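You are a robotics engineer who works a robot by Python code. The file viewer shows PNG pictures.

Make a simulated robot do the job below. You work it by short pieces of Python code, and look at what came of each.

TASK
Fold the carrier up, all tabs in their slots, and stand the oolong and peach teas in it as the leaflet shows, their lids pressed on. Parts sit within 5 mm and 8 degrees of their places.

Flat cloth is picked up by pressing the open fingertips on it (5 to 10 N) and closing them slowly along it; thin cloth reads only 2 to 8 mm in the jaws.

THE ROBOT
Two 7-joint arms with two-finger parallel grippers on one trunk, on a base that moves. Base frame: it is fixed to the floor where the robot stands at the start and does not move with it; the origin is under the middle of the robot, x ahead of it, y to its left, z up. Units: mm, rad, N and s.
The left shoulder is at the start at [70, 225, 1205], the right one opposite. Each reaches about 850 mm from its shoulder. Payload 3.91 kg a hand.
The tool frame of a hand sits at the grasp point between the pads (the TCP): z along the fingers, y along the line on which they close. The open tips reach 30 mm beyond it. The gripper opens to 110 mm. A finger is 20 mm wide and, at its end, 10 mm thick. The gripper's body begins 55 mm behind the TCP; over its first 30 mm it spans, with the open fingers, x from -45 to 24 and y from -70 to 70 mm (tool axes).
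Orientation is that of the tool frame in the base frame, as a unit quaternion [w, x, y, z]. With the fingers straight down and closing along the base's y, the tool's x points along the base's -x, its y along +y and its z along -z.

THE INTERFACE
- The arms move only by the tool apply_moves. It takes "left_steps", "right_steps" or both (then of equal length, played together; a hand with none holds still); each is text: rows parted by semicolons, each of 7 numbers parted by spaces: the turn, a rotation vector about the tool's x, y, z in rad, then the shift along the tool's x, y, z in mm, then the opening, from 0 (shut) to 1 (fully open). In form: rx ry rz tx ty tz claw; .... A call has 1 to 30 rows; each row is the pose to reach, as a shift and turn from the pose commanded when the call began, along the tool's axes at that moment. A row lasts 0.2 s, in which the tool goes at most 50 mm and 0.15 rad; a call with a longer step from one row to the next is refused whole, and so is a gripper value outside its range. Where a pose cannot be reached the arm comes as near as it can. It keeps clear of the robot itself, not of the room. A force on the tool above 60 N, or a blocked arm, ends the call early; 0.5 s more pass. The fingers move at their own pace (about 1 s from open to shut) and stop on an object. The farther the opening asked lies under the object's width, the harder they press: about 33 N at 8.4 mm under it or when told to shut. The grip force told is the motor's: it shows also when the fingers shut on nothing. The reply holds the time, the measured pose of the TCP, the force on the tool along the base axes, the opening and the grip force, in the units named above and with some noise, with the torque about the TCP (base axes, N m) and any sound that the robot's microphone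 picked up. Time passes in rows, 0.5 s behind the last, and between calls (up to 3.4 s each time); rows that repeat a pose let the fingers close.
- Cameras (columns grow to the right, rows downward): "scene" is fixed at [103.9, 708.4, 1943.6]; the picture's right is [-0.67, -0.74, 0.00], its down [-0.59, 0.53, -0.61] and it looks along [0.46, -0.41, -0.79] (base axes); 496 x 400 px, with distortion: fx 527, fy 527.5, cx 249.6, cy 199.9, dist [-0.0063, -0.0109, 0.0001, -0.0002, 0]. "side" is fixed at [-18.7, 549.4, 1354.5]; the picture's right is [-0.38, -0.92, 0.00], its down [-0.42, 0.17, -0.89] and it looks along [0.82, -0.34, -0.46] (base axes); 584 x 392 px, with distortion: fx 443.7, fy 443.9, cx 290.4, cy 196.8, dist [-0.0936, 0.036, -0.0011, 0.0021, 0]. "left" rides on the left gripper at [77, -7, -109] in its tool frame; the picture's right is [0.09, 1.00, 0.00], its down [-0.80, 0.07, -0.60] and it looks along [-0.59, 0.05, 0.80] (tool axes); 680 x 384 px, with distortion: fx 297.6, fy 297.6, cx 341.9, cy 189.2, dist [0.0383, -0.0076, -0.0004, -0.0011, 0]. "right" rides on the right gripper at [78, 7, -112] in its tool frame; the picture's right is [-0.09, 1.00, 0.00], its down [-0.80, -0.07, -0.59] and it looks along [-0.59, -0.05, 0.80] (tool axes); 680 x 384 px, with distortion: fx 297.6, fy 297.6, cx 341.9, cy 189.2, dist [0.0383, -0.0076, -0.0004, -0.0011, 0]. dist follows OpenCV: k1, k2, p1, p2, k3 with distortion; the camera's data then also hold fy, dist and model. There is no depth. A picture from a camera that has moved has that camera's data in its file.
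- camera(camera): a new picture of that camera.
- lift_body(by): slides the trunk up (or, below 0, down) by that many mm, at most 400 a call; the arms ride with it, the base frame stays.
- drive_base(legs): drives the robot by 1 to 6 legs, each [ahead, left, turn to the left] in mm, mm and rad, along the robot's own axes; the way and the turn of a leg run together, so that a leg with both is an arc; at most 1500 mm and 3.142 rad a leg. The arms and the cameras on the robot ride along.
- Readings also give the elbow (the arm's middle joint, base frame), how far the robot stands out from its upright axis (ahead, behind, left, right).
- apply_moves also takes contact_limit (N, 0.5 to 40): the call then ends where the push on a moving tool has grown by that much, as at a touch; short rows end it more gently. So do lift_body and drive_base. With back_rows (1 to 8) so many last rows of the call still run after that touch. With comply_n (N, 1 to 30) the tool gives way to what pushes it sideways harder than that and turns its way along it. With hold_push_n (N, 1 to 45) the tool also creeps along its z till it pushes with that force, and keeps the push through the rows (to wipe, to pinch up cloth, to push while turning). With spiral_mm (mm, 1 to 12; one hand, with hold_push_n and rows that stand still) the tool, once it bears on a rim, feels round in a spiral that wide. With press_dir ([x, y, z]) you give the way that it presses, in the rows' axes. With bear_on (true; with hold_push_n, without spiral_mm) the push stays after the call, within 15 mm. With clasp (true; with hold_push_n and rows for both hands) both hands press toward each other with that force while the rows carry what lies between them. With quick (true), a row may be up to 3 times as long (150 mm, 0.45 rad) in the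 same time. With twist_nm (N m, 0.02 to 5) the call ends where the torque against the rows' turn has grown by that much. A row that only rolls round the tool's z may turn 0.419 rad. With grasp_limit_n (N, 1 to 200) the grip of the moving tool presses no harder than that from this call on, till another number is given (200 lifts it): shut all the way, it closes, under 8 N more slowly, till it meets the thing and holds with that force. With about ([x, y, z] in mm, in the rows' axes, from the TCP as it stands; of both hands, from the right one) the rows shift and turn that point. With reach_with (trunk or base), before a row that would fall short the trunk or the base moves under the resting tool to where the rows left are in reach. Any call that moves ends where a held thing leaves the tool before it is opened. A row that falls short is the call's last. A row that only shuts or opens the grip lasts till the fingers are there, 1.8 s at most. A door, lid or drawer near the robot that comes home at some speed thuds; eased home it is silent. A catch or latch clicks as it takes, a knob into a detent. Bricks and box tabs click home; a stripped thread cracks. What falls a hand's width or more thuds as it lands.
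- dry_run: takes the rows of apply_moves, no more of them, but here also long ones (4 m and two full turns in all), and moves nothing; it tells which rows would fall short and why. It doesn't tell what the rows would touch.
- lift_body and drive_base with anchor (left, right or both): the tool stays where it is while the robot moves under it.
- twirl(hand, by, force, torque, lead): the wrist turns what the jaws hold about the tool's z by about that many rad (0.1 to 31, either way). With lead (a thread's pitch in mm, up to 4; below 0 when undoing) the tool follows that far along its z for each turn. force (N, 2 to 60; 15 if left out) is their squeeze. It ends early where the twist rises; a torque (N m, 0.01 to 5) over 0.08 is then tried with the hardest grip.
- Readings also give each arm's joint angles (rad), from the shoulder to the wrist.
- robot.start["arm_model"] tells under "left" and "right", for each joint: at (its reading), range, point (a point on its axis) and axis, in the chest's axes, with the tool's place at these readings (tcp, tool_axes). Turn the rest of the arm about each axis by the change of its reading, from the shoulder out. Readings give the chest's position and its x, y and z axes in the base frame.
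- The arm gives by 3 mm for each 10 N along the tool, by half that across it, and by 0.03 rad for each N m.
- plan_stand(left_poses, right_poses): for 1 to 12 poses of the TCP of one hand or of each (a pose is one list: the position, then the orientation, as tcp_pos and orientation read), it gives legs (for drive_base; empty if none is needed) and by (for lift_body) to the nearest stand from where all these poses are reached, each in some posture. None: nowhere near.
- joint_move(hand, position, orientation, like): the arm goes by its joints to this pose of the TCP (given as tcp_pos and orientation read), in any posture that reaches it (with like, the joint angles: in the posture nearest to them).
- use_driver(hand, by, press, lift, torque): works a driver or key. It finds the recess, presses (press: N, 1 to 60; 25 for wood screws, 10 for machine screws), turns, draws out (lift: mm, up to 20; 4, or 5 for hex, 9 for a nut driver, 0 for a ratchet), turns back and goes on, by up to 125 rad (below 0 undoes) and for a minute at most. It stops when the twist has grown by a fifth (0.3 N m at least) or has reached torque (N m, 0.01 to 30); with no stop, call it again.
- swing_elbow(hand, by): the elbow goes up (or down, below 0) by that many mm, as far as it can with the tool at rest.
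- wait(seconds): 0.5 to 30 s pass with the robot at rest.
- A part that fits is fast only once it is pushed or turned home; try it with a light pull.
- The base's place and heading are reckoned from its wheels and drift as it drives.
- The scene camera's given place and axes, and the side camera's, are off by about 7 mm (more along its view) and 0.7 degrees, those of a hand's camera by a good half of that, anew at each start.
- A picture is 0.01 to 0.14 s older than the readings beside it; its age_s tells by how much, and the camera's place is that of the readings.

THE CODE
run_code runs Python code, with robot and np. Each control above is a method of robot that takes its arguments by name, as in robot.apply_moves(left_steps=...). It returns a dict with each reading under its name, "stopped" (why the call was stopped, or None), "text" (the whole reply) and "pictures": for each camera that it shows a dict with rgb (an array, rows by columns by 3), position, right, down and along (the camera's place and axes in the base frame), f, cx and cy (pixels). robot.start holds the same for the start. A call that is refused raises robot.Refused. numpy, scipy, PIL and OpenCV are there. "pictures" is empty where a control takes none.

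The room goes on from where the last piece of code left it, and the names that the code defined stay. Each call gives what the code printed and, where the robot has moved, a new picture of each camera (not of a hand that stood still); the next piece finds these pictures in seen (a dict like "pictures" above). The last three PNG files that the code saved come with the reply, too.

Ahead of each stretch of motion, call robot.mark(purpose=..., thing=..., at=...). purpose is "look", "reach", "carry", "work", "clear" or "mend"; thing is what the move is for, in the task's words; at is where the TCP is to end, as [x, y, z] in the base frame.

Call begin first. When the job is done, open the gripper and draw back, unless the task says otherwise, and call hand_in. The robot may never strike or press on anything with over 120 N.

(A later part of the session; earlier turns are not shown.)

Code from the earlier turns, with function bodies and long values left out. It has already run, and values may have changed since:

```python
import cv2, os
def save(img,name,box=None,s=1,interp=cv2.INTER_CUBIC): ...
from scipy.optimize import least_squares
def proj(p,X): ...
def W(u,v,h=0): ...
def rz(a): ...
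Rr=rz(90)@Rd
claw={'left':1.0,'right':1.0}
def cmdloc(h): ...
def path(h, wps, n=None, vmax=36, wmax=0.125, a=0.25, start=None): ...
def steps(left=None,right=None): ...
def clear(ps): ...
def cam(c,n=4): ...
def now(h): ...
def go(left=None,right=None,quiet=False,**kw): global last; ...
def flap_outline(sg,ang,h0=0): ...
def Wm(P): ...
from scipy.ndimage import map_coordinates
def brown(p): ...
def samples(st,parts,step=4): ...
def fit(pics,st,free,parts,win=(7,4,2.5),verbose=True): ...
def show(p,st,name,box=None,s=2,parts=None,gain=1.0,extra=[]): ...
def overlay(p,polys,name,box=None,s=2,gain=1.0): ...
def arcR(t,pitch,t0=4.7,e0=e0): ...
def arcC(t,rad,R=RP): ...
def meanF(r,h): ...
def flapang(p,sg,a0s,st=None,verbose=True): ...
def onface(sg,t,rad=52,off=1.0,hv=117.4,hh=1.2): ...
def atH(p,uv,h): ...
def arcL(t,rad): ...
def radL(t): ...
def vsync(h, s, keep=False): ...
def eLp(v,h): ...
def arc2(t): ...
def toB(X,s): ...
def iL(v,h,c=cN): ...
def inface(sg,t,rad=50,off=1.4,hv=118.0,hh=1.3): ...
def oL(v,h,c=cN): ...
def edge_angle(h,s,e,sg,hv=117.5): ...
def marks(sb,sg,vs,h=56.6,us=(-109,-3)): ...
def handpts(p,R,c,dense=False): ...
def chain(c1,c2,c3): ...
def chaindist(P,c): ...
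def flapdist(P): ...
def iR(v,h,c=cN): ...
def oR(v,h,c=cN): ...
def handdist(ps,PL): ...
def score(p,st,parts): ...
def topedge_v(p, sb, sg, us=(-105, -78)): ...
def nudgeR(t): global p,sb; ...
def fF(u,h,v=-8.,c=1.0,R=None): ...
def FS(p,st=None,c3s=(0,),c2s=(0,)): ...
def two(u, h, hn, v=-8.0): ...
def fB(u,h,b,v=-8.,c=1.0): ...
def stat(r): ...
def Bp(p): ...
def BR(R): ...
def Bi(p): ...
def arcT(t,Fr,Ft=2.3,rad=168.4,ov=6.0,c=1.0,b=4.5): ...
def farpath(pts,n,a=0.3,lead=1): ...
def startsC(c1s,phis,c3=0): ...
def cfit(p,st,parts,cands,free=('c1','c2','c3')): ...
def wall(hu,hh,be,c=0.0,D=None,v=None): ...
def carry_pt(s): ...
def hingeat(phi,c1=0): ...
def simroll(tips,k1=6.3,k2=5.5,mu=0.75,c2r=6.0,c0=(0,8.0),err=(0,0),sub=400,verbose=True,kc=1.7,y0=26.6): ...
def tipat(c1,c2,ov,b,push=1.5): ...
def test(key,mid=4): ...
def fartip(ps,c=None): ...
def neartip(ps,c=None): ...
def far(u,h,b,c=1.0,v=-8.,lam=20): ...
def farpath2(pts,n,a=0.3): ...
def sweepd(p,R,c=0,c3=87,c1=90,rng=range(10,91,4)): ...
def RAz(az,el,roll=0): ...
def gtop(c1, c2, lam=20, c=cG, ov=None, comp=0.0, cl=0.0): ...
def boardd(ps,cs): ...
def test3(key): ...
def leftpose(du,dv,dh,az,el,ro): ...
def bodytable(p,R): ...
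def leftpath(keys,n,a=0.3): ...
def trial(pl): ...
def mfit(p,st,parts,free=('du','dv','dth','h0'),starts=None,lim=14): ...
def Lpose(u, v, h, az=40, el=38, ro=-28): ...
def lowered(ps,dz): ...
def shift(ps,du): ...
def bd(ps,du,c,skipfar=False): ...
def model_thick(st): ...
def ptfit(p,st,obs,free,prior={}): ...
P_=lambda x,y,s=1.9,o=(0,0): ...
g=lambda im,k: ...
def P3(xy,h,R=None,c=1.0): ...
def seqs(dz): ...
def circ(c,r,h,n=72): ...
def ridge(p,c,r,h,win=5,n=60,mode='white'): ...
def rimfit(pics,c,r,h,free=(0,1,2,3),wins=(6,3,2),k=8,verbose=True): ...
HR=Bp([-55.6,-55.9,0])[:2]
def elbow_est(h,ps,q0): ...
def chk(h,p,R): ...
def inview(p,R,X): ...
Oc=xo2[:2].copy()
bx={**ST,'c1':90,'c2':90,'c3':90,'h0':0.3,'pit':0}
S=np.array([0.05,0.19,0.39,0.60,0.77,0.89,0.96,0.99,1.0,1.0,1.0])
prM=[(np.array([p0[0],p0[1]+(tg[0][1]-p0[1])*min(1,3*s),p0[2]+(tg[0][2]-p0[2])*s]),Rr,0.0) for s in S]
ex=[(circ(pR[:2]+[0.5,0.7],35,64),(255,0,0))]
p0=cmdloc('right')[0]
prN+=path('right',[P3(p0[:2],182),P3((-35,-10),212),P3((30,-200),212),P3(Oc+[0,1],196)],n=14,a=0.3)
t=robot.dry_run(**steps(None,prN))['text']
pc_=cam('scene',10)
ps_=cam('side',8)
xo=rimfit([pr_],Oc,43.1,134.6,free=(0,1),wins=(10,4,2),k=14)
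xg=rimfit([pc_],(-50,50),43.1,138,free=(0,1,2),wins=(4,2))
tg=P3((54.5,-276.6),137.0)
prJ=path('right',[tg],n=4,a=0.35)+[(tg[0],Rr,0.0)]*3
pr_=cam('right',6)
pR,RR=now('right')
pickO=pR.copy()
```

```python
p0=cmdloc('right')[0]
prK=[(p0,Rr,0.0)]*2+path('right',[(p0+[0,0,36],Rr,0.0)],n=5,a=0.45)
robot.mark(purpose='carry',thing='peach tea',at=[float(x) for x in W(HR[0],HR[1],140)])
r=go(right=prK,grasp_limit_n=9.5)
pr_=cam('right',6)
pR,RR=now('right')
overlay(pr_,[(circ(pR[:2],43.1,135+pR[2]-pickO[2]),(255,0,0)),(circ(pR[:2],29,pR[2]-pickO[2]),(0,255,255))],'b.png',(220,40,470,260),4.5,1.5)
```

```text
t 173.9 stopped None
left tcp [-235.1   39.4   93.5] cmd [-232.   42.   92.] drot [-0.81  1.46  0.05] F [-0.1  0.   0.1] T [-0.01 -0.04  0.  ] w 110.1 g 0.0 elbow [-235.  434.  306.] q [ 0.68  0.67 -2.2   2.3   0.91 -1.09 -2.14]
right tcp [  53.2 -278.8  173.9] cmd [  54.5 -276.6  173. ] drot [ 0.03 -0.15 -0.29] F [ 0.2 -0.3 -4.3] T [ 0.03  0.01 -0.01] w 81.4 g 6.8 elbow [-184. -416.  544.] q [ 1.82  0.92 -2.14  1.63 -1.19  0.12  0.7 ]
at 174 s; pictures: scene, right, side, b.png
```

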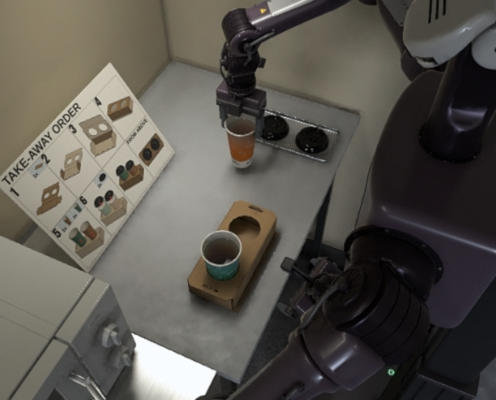

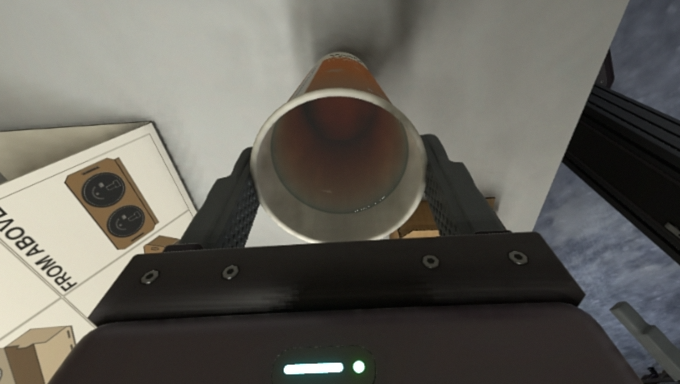

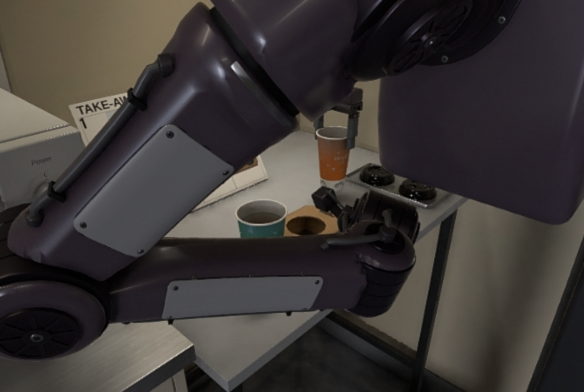

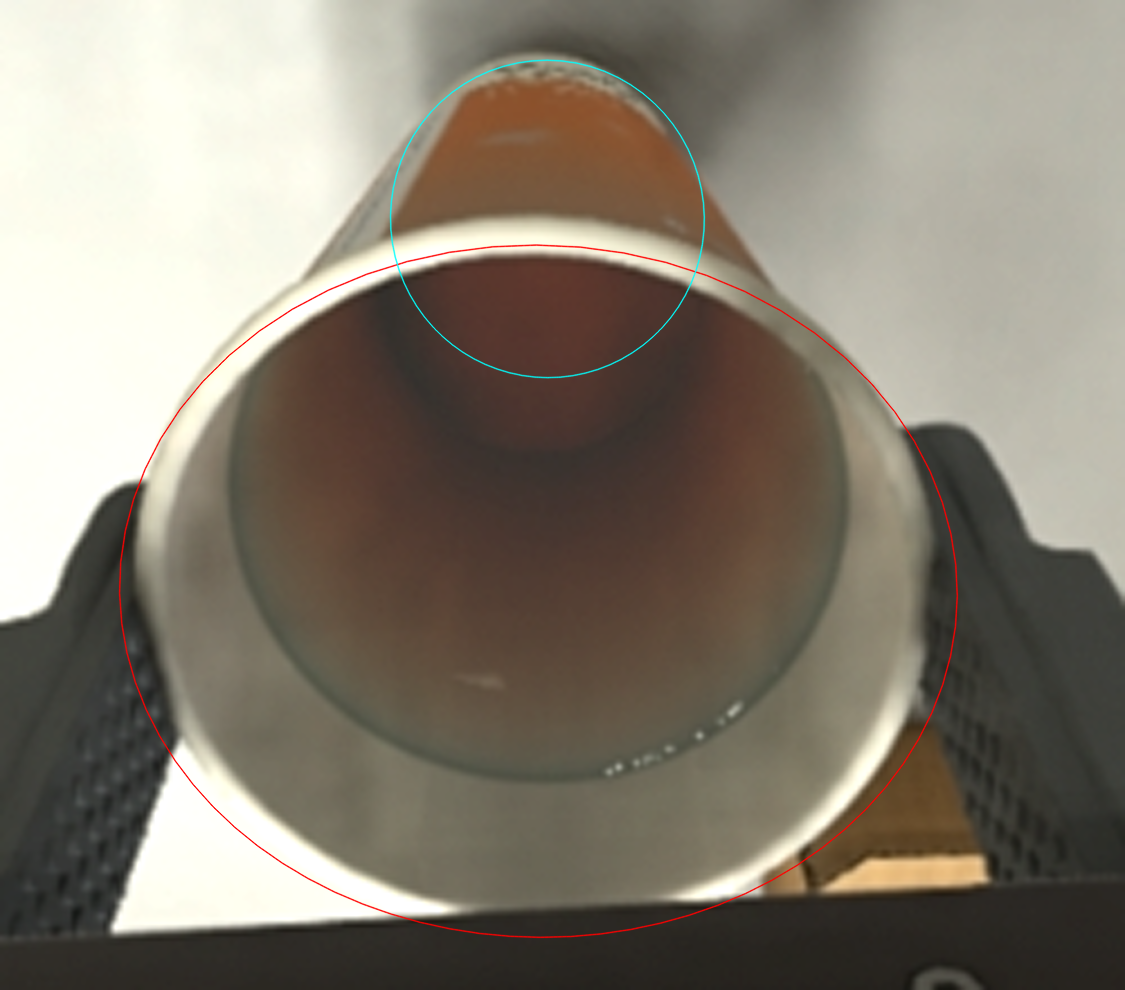

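```python
prL=path('right',[P3((40,-248),214,c=0.),P3((-15,-140),227,c=0.),P3((HR[0]+8,HR[1]-18),223,c=0.),P3(HR+[0.8,2.5],211,c=0.)],n=11,a=0.38)
print(np.array([x[0] for x in prL]).round(0).tolist())
t=robot.dry_run(**steps(None,prL))['text']; print(t); assert 'every' in t
r=go(right=prL)
pr_=cam('right',6); pc_=cam('scene',10); ps_=cam('side',6)
pR,RR=now('right')
ex=[(circ(pR[:2]+[0.3,-0.8],29,pR[2]-pickO[2]),(255,0,0))]
show(pr_,bx,'b.png',(200,0,480,250),4,gain=1.4,parts=['holeR','topR','k2','k3','tslotR'],extra=ex)
show(ps_,{**bx,'h0':2.3},'a.png',(230,130,370,250),7,gain=1.6,parts=['holeR','topR','k2','k3'],extra=ex)
```

```text
[[53.0, -274.0, 178.0], [50.0, -268.0, 192.0], [43.0, -254.0, 210.0], [32.0, -232.0, 218.0], [14.0, -197.0, 224.0], [-5.0, -160.0, 227.0], [-23.0, -125.0, 227.0], [-38.0, -96.0, 225.0], [-47.0, -75.0, 221.0], [-51.0, -64.0, 214.0], [-52.0, -60.0, 211.0]]
every row is in reach
t 177.1 stopped None
left tcp [-233.9   41.2   93.8] cmd [-232.   42.   92.] drot [-0.92  1.41  0.09] F [-0.3 -0.5  0.1] T [-0.   -0.01 -0.04] w 110.1 g 0.0 elbow [-236.  435.  308.] q [ 0.69  0.67 -2.2   2.31  0.91 -1.09 -2.14]
right tcp [-54.  -61.4 212.5] cmd [-51.7 -60.2 211. ] drot [ 0.04 -0.18 -0.22] F [ 0.1  0.1 -4.5] T [ 0.02 -0.03 -0.01] w 81.4 g 6.6 elbow [-116. -325.  573.] q [ 1.85  0.54 -1.98  2.05 -1.23  0.09  1.49]
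at 177 s; pictures: scene, right, side, b.png, a.png
```

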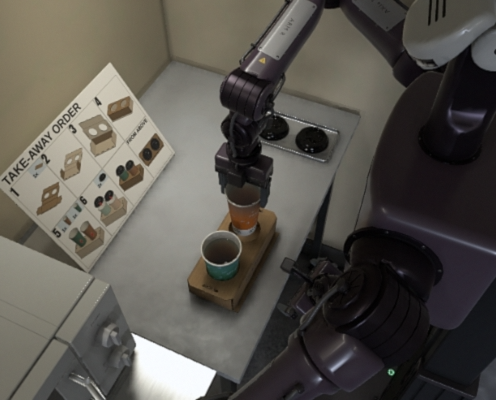

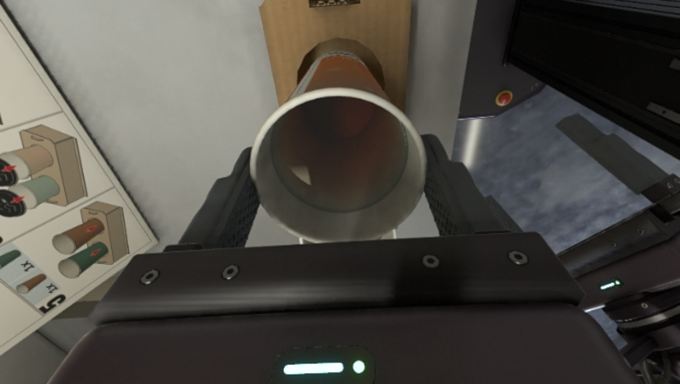

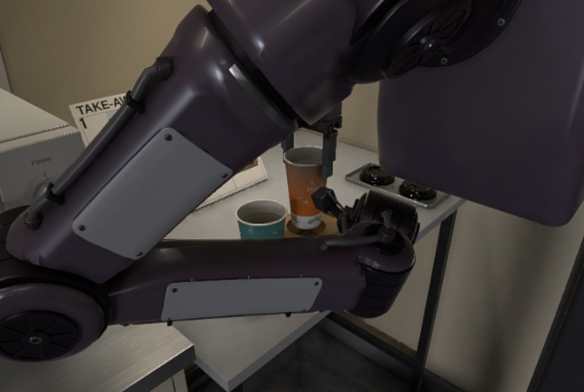

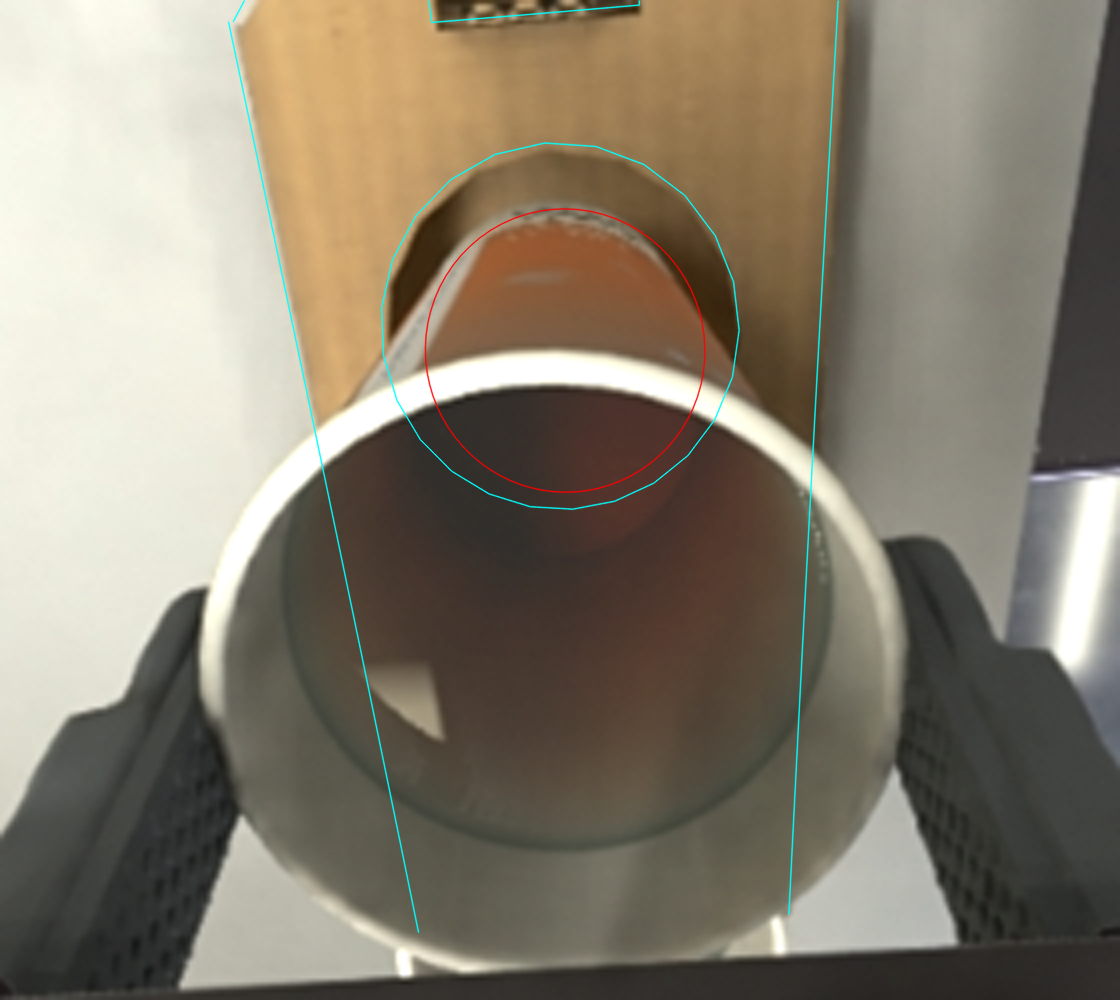

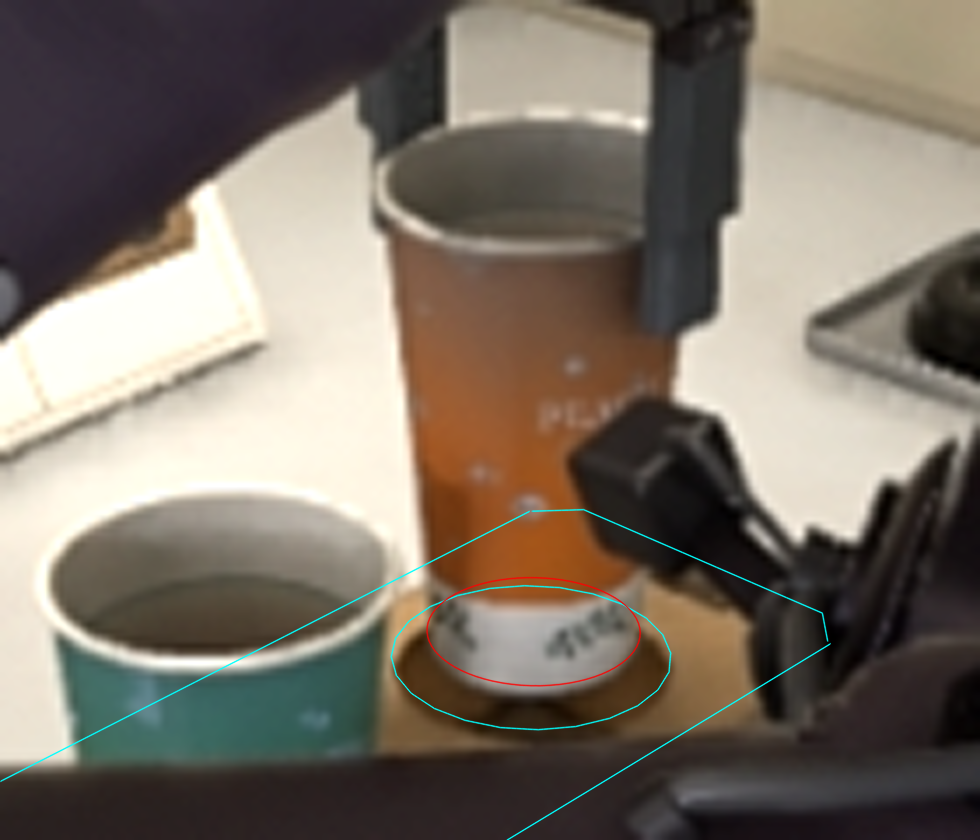

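```python
tg=P3((-52.3,-60.3),138.6,c=0.)
p0=cmdloc('right')[0]
S=np.array([0.05,0.19,0.39,0.60,0.77,0.89,0.96,0.99,1.0,1.0])
prM=[(np.array([*(p0[:2]+(tg[0][:2]-p0[:2])*min(1,3*s)),p0[2]+(tg[0][2]-p0[2])*s]),Rr,0.0) for s in S]
r=go(right=prM)
pr_=cam('right',6); pc_=cam('scene',12); ps_=cam('side',12)
pR,RR=now('right')
show(pr_,bx,'b.png',(200,0,480,250),4,gain=1.4,parts=['holeR','topR','k2','k3','tslotR'])
save(g(pc_['rgb'],2.2),'a.png',(245,100,345,170),11)
save(g(ps_['rgb'],2.2),'c.png',(350,155,450,215),11)
```

```text
t 179.2 stopped None
left tcp [-234.3   41.1   93.7] cmd [-232.   42.   92.] drot [-0.92  1.39  0.08] F [ 0.4 -0.9  0. ] T [-0.01  0.01 -0.01] w 110.1 g 0.1 elbow [-237.  437.  309.] q [ 0.68  0.67 -2.2   2.29  0.89 -1.08 -2.13]
right tcp [-51.1 -61.9 142.6] cmd [-52.3 -60.3 138.6] drot [-0.03 -0.39 -0.33] F [1.2 0.1 6.3] T [-0.02  0.01  0.  ] w 81.4 g 6.9 elbow [-106. -312.  535.] q [ 1.7   0.49 -2.07  1.95 -1.12 -0.06  1.43]
at 179 s; pictures: scene, right, side, b.png, a.png, c.png
```

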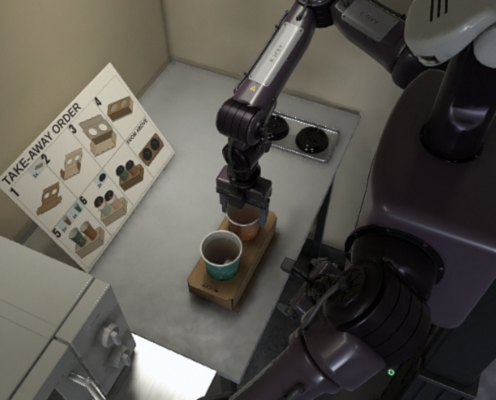

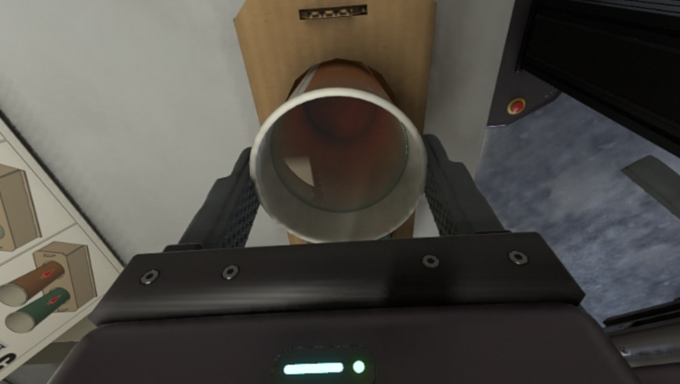

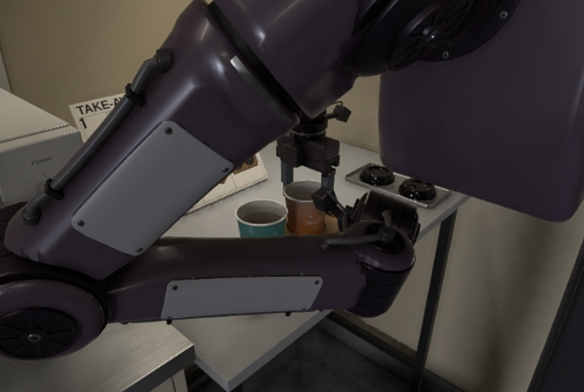

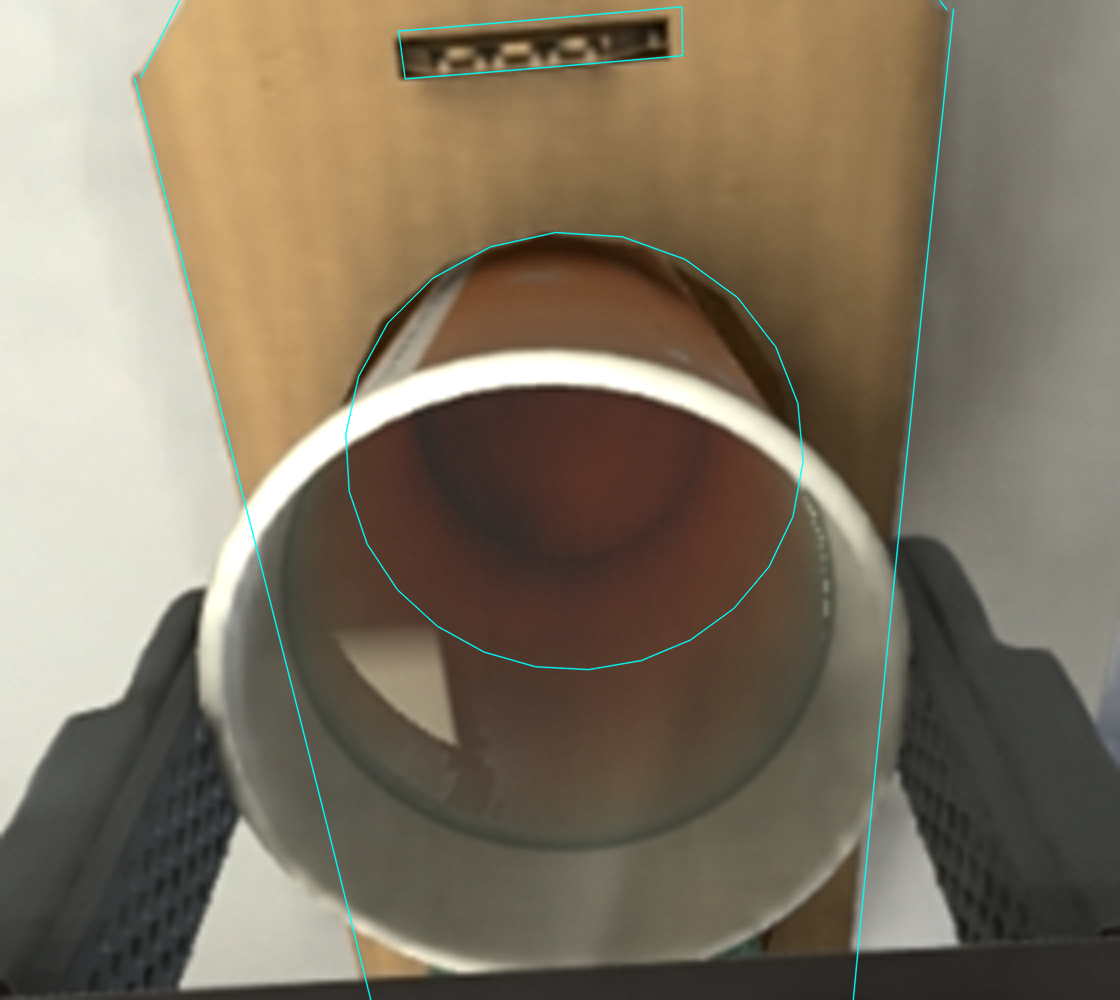

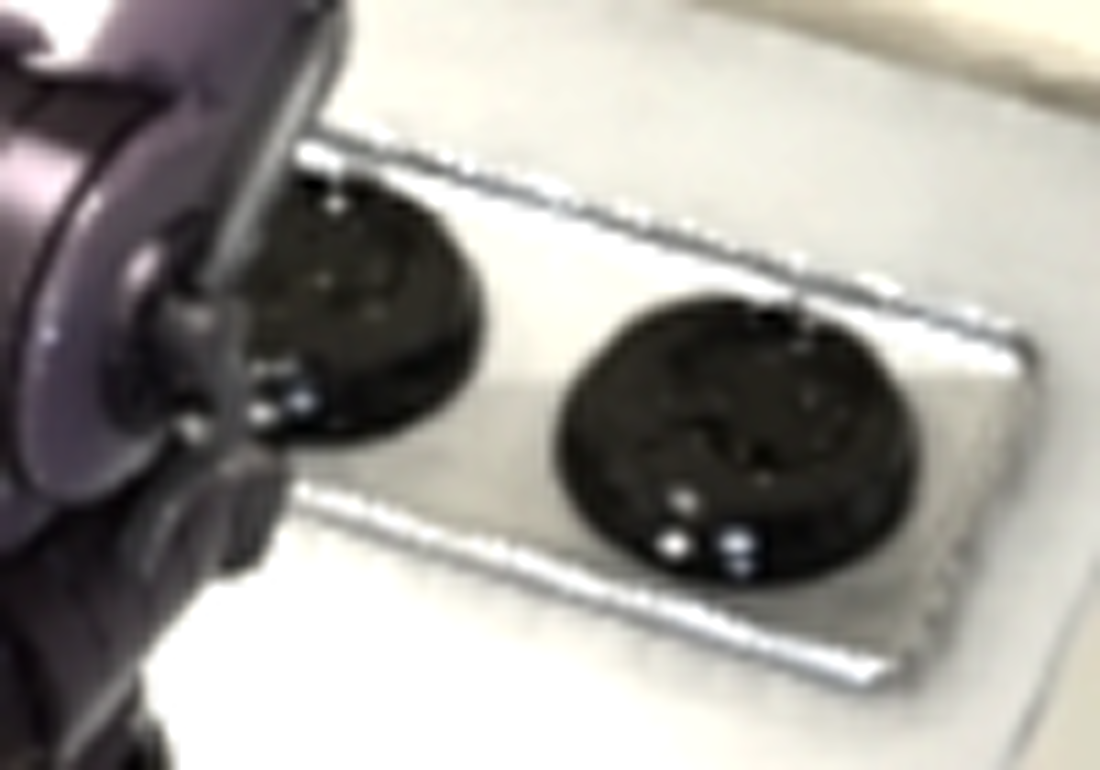

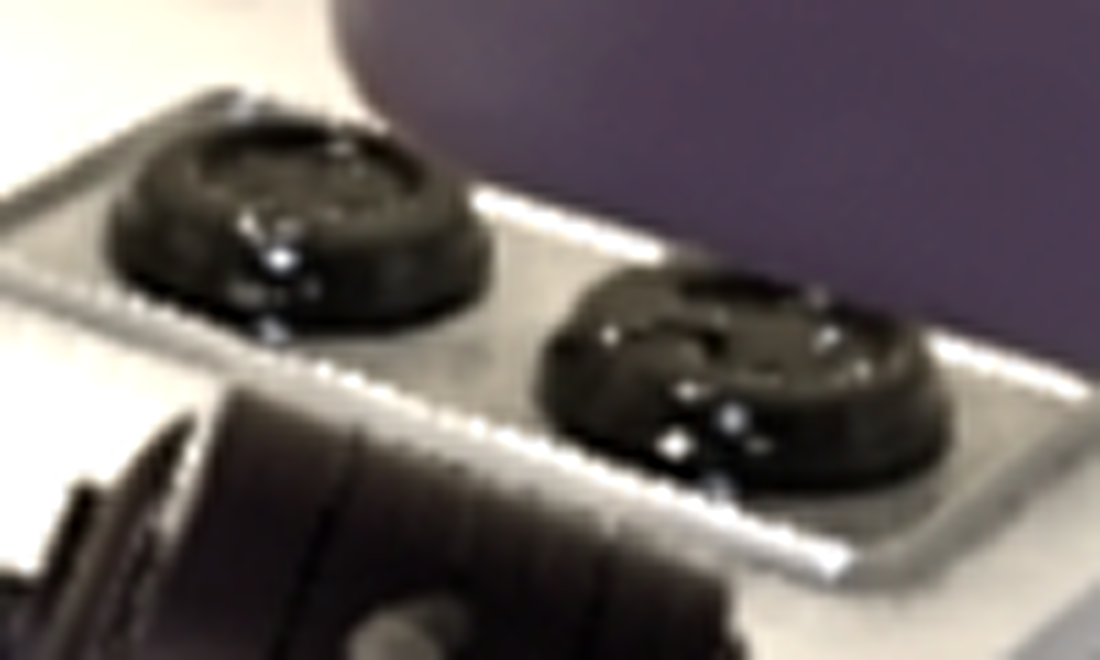

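```python
def lidrings(c,h0=2.5,R=47,Rt=39,H=18): return [(circ(c,R,h0),(0,255,255)),(circ(c,R,h0+6),(0,255,0)),(circ(c,Rt,h0+H),(255,0,0))]
from scipy.spatial import ConvexHull
def silfit(pics,c,x0=(47,39,18),h0=2.5,free=(0,1),wins=(5,3,2),sel=None,thr=18,verbose=True):
    x=np.array([c[0],c[1],*x0,h0],float)
    def outline(p,z,n=90):
        X=np.vstack([circ(z[:2],z[2],z[5],n)[:-1],circ(z[:2],z[2],z[5]+5,n)[:-1],circ(z[:2],z[3],z[5]+z[4],n)[:-1]]); return proj(p,Wm(X))
    for w in wins:
        ob=[]
        for p in pics:
            uv=outline(p,x); hv=ConvexHull(uv).vertices; P=uv[hv]; t=np.roll(P,-1,0)-np.roll(P,1,0); nr=np.c_[t[:,1],-t[:,0]]; nr/=np.linalg.norm(nr,axis=1)[:,None]; nr*=np.sign(((P-P.mean(0))*nr).sum(1))[:,None]
            ss=np.arange(-w-1.5,w+1.51,0.25); Qp=P[:,None]+nr[:,None]*ss[None,:,None]; pr=map_coordinates(p['rgb'].astype(float).mean(2),[Qp[...,1],Qp[...,0]],order=1,cval=np.nan)
            gr=np.nan_to_num(pr[:,8:]-pr[:,:-8]); i=gr.argmax(1); ok=(gr.max(1)>thr)&(i>0)&(i<gr.shape[1]-1)
            ob.append((hv,ok,P+nr*ss[4:-4][i][:,None],nr))
        def f(y):
            z=x.copy(); z[list(free)]=y
            return np.concatenate([((outline(p,z)[hv]-e)*n).sum(1)[ok] for p,(hv,ok,e,n) in zip(pics,ob)])
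        s=least_squares(f,x[list(free)],loss='cauchy',f_scale=0.5); x[list(free)]=s.x
    if verbose: print('lid',x.round(1),'n',len(s.fun),'med',np.median(np.abs(s.fun)).round(2))
    return x
l1=silfit([pc_],(-86,-457)); l1b=silfit([pc_,ps_],l1[:2],free=(0,1,2,4,5),wins=(3,2))
l2=silfit([pc_],(35,-453)); l2b=silfit([pc_,ps_],l2[:2],free=(0,1,2,4,5),wins=(3,2))
overlay(pc_,lidrings(l1[:2])+lidrings(l2[:2]),'a.png',(245,100,345,170),11,2.0)
overlay(ps_,lidrings(l1[:2])+lidrings(l2[:2]),'c.png',(350,155,450,215),11,2.0)
```

```text
lid [ -86.4 -450.2   47.    39.    18.     2.5] n 90 med 0.24
lid [ -86.  -450.9   46.9   39.    20.     0.6] n 163 med 0.24
lid [  33.4 -449.9   47.    39.    18.     2.5] n 69 med 0.25
lid [  33.8 -449.8   46.5   39.    18.7    1.3] n 140 med 0.28
at 179 s; pictures: a.png, c.png
```

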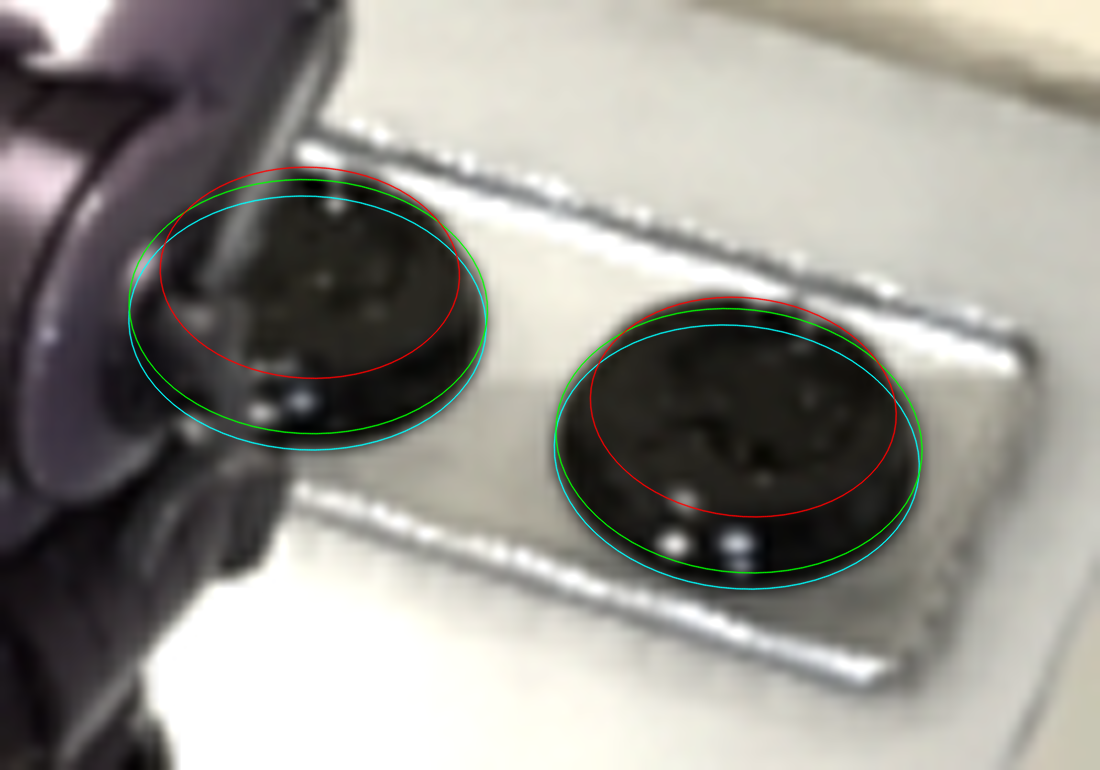

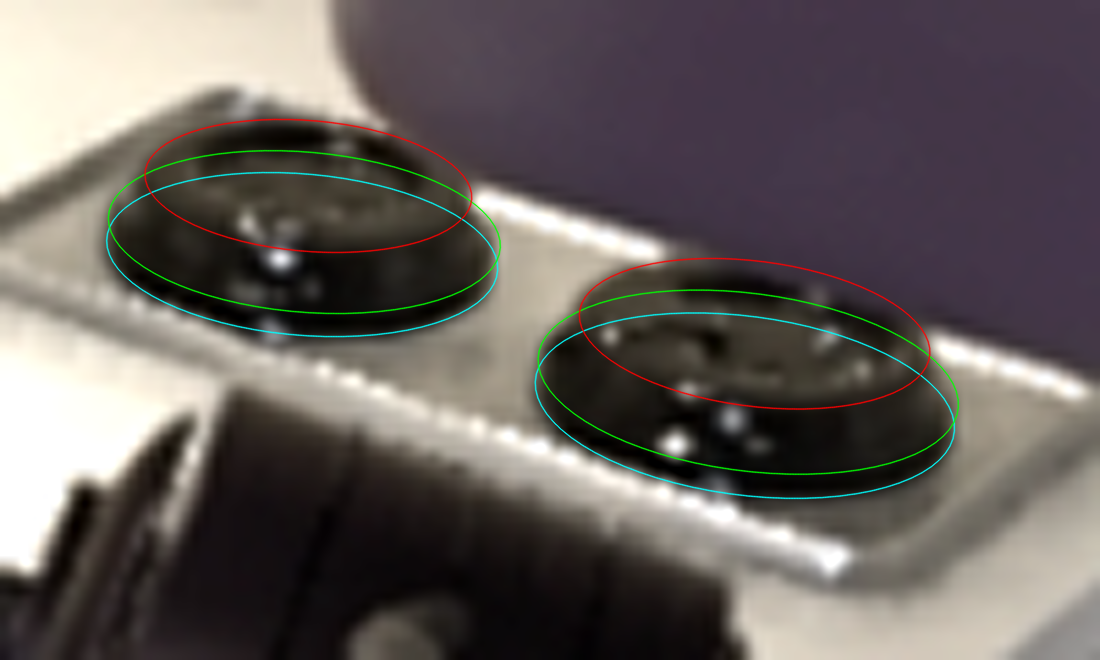

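```python
L1=np.array([-86.2,-450.5]); L2=np.array([33.6,-449.9])
cups={'green':np.array([-50.,50.3,3]),'orange':np.array([-52.,-62,3])}
p0=cmdloc('right')[0]
def tolid(Lc,yaw,hh=100):
    claw['right']=1.0
    ps=[(p0,Rr,1.0)]+path('right',[P3(p0[:2],182),P3((p0[0]+0.1*(Lc[0]-p0[0]),-125),203,rz(0.1*yaw)@Rr),P3((p0[0]+0.7*(Lc[0]-p0[0]),-340),165,rz(0.7*yaw)@Rr),P3(Lc,hh,rz(yaw)@Rr)],n=16,a=0.3)
    claw['right']=0.0; return ps
for Lc in (L1,L2):
    for yaw in (0,-45,-80):
        ps=tolid(Lc,yaw); print(Lc,yaw,clear(ps[3:]),robot.dry_run(**steps(None,ps+[P3(Lc,33,rz(yaw)@Rr)]))['text'][:150])
```

```text
[ -86.2 -450.5] 0 {'mw': 305, 'counter': 329, 'table': 73, 'leaflet': 280, 'wall': 47, 'green': 69, 'orange': 13} every row is in reach
[ -86.2 -450.5] -45 {'mw': 305, 'counter': 329, 'table': 73, 'leaflet': 280, 'wall': 61, 'green': 69, 'orange': 13} every row is in reach
[ -86.2 -450.5] -80 {'mw': 305, 'counter': 329, 'table': 73, 'leaflet': 281, 'wall': 93, 'green': 69, 'orange': 13} every row is in reach
[  33.6 -449.9] 0 {'mw': 305, 'counter': 329, 'table': 73, 'leaflet': 255, 'wall': 48, 'green': 69, 'orange': 13} every row is in reach
[  33.6 -449.9] -45 {'mw': 305, 'counter': 329, 'table': 73, 'leaflet': 255, 'wall': 62, 'green': 69, 'orange': 13} every row is in reach
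[  33.6 -449.9] -80 {'mw': 305, 'counter': 329, 'table': 73, 'leaflet': 269, 'wall': 94, 'green': 69, 'orange': 14} every row is in reach
at 179 s; pictures: scene, side
```

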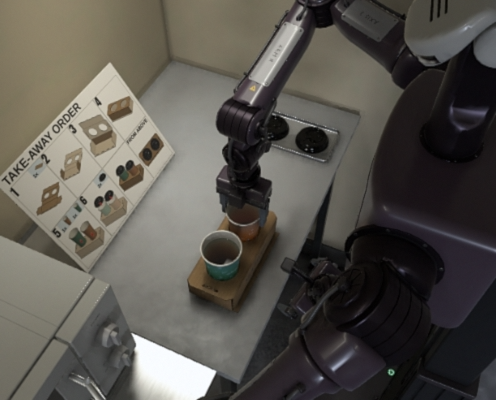

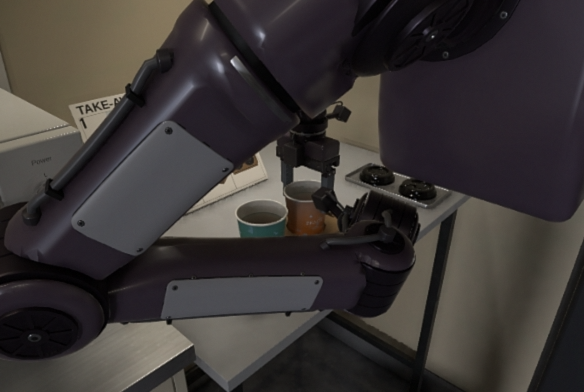

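```python
def rect(p,c,h,half=55,res=0.25,gain=4.0,gam=1.0):
    us=np.arange(half,-half,-res); vs=np.arange(half,-half,-res); U,V=np.meshgrid(us,vs,indexing='ij')
    uv=proj(p,Wm(np.c_[U.ravel()+c[0],V.ravel()+c[1],np.full(U.size,h)])).astype(np.float32).reshape(*U.shape,2)
    im=cv2.remap(p['rgb'].astype(np.float32),uv[...,0],uv[...,1],cv2.INTER_CUBIC); return (255*np.clip(im*gain/255,0,1)**gam).astype(np.uint8)
psd=cam('side',40); pcd=cam('scene',40); print(psd['rgb'].dtype)
im=np.vstack([np.hstack([rect(p,c,18,gain=5) for c in (L1,L2)]) for p in (psd,pcd)])
save(im,'a.png',None,1.1)
```

```text
uint8
at 179 s; pictures: a.png
```

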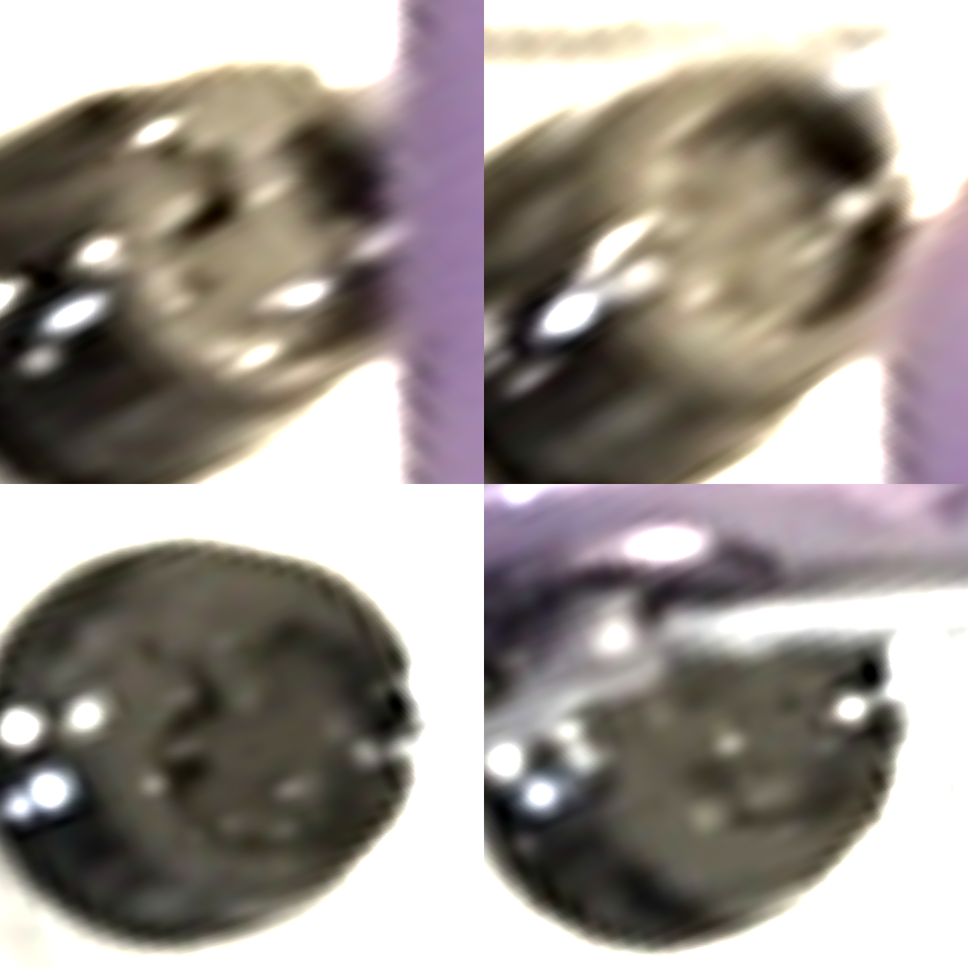

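```python
prN=tolid(L1,15,92)
t=robot.dry_run(**steps(None,prN+[P3(L1,33,rz(15)@Rr)]))['text']; print(t,clear(prN[3:])); assert 'every' in t
robot.mark(purpose='reach',thing='lid',at=[float(x) for x in W(*prN[-1][0])])
r=go(right=prN)
pr_=cam('right',12); pc_=cam('scene',12); ps_=cam('side',12)
xg=rimfit([pc_,ps_],(-50,50.3),43.1,137.6,wins=(3,2)); xo=rimfit([pc_,ps_],(-52,-62),43.1,137.6,wins=(3,2))
l1=silfit([pr_],L1,h0=2,free=(0,1),wins=(10,5,2)); l1b=silfit([pr_],l1[:2],h0=2,free=(0,1,2),wins=(3,2)); l2=silfit([pr_],L2,h0=2,free=(0,1),wins=(10,5,2))
overlay(pr_,lidrings(l1[:2],2)+lidrings(l2[:2],2),'b.png',(60,0,480,230),2.8,1.8)
save(np.hstack([rect(pr_,c,18,gain=4,res=0.2) for c in (l1[:2],l2[:2])]),'a.png',None,1.0)
overlay(pc_,[(circ(xg[:2],43.1,xg[3]),(255,0,0)),(circ(xo[:2],43.1,xo[3]),(255,0,0))],'c.png',(170,170,300,330),6.5,1.3)
```

```text
every row is in reach {'mw': 305, 'counter': 329, 'table': 65, 'leaflet': 280, 'wall': 43, 'green': 69, 'orange': 13}
t 184.6 stopped None
left tcp [-234.2   38.9   94. ] cmd [-232.   42.   92.] drot [-0.9   1.27  0.08] F [0.3 0.7 0. ] T [ 0.02 -0.04  0.  ] w 110.1 g 0.0 elbow [-235.  438.  310.] q [ 0.68  0.67 -2.2   2.31  0.9  -1.09 -2.14]
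right tcp [ -86.8 -452.3   91.7] cmd [ -86.2 -450.5   92. ] drot [ 0.17 -0.16 -0.37] F [ 0.1 -0.5  0. ] T [-0.01  0.02 -0.01] w 109.6 g 0.0 elbow [-337. -487.  502.] q [ 1.78  1.5  -2.29  1.7  -1.06 -0.05 -0.07]
rim [-49.8  50.   43.7 137.3] n 112 med 0.22
rim [-50.9 -64.7  43.6 137.3] n 110 med 0.14
lid [ -84.4 -450.9   47.    39.    18.     2. ] n 90 med 0.46
lid [ -84.5 -450.6   47.2   39.    18.     2. ] n 92 med 0.44
lid [  34.4 -449.6   47.    39.    18.     2. ] n 61 med 0.32
at 185 s; pictures: scene, right, side, b.png, a.png, c.png
```

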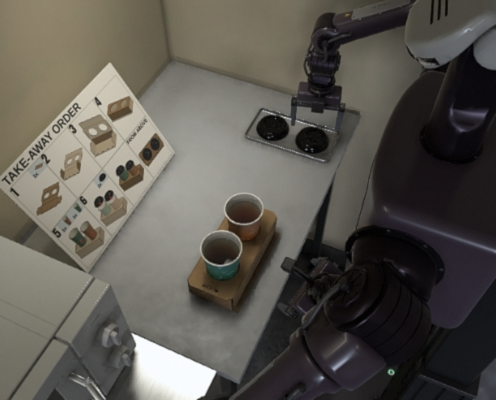

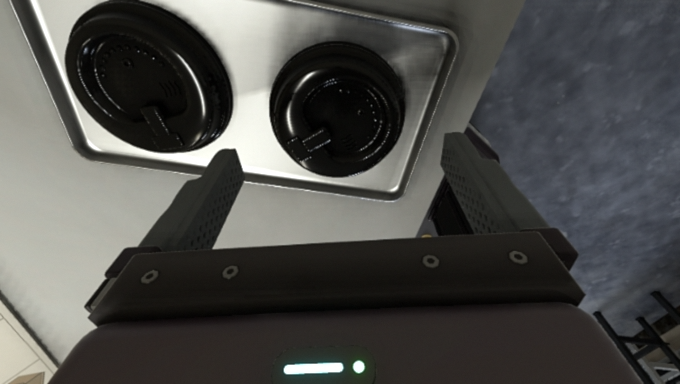

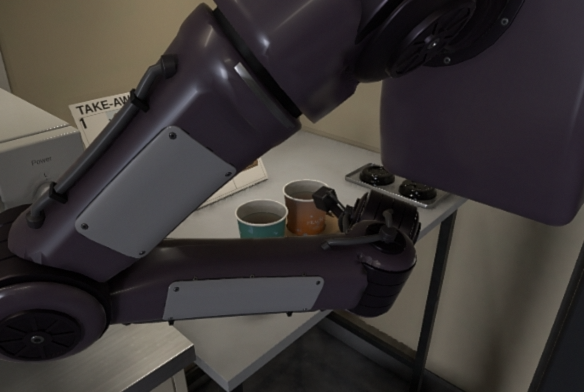

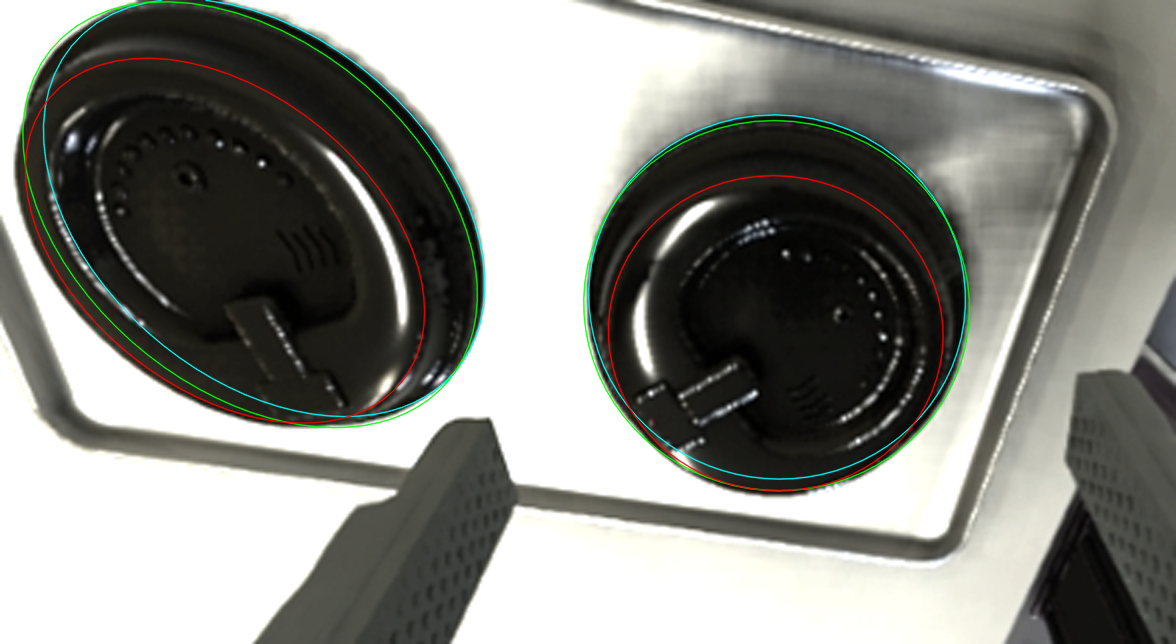

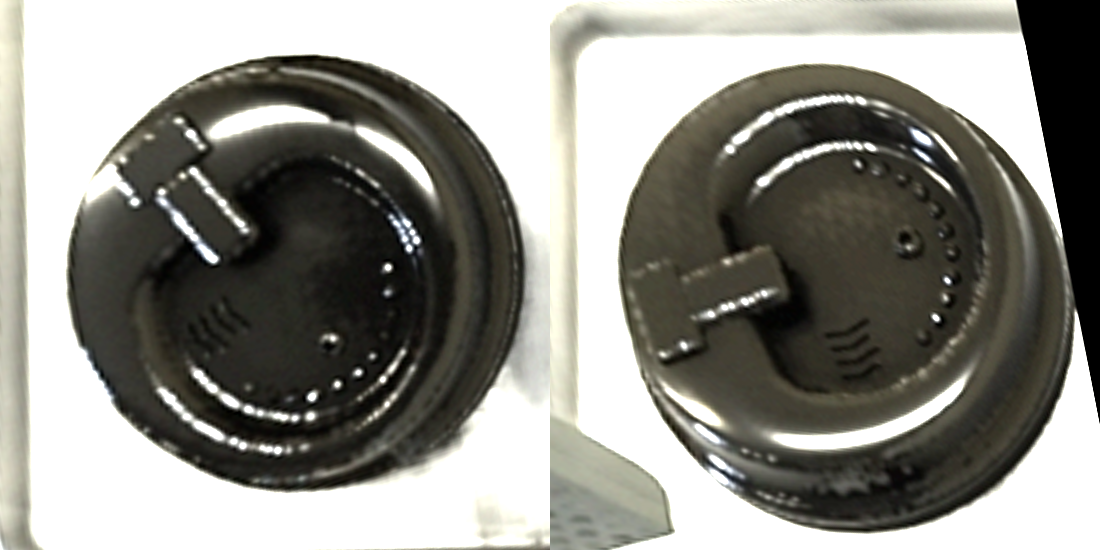

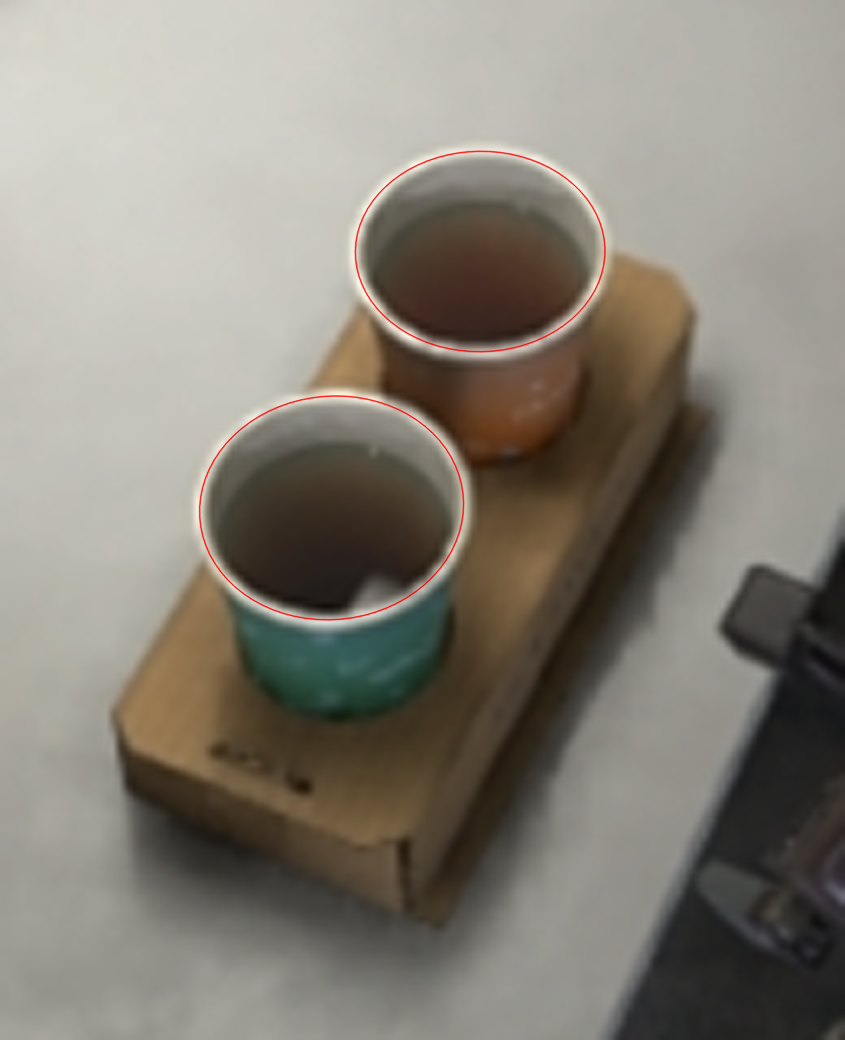

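```python
def fingers(c,yaw,w):
    out=[]
    for sg in (-1,1):
        P=np.array([(x,sg*y,0) for x,y in ((-10,w/2),(10,w/2),(10,w/2+10),(-10,w/2+10),(-10,w/2))])@(rz(yaw)@Rr).T+[c[0],c[1],3]; out.append(P)
    return out
def drawrect(p,c,h,half,res,polys,gain=1.3):
    im=rect(p,c,h,half,res,gain).copy()
    for P in polys: cv2.polylines(im,[np.c_[(half-(P[:,1]-c[1]))/res,(half-(P[:,0]-c[0]))/res].round().astype(np.int32)],False,(255,0,0),1,cv2.LINE_AA)
    return im
l1=np.array([-84.5,-450.8]); l2=np.array([34.4,-449.6])
save(drawrect(pr_,(-35,-450),3,150,0.3,fingers(l1,15,104)+fingers(l2,-35,104)+[circ(l1,47,2),circ(l2,47,2)]),'a.png')
```

```text
at 185 s; pictures: a.png
```

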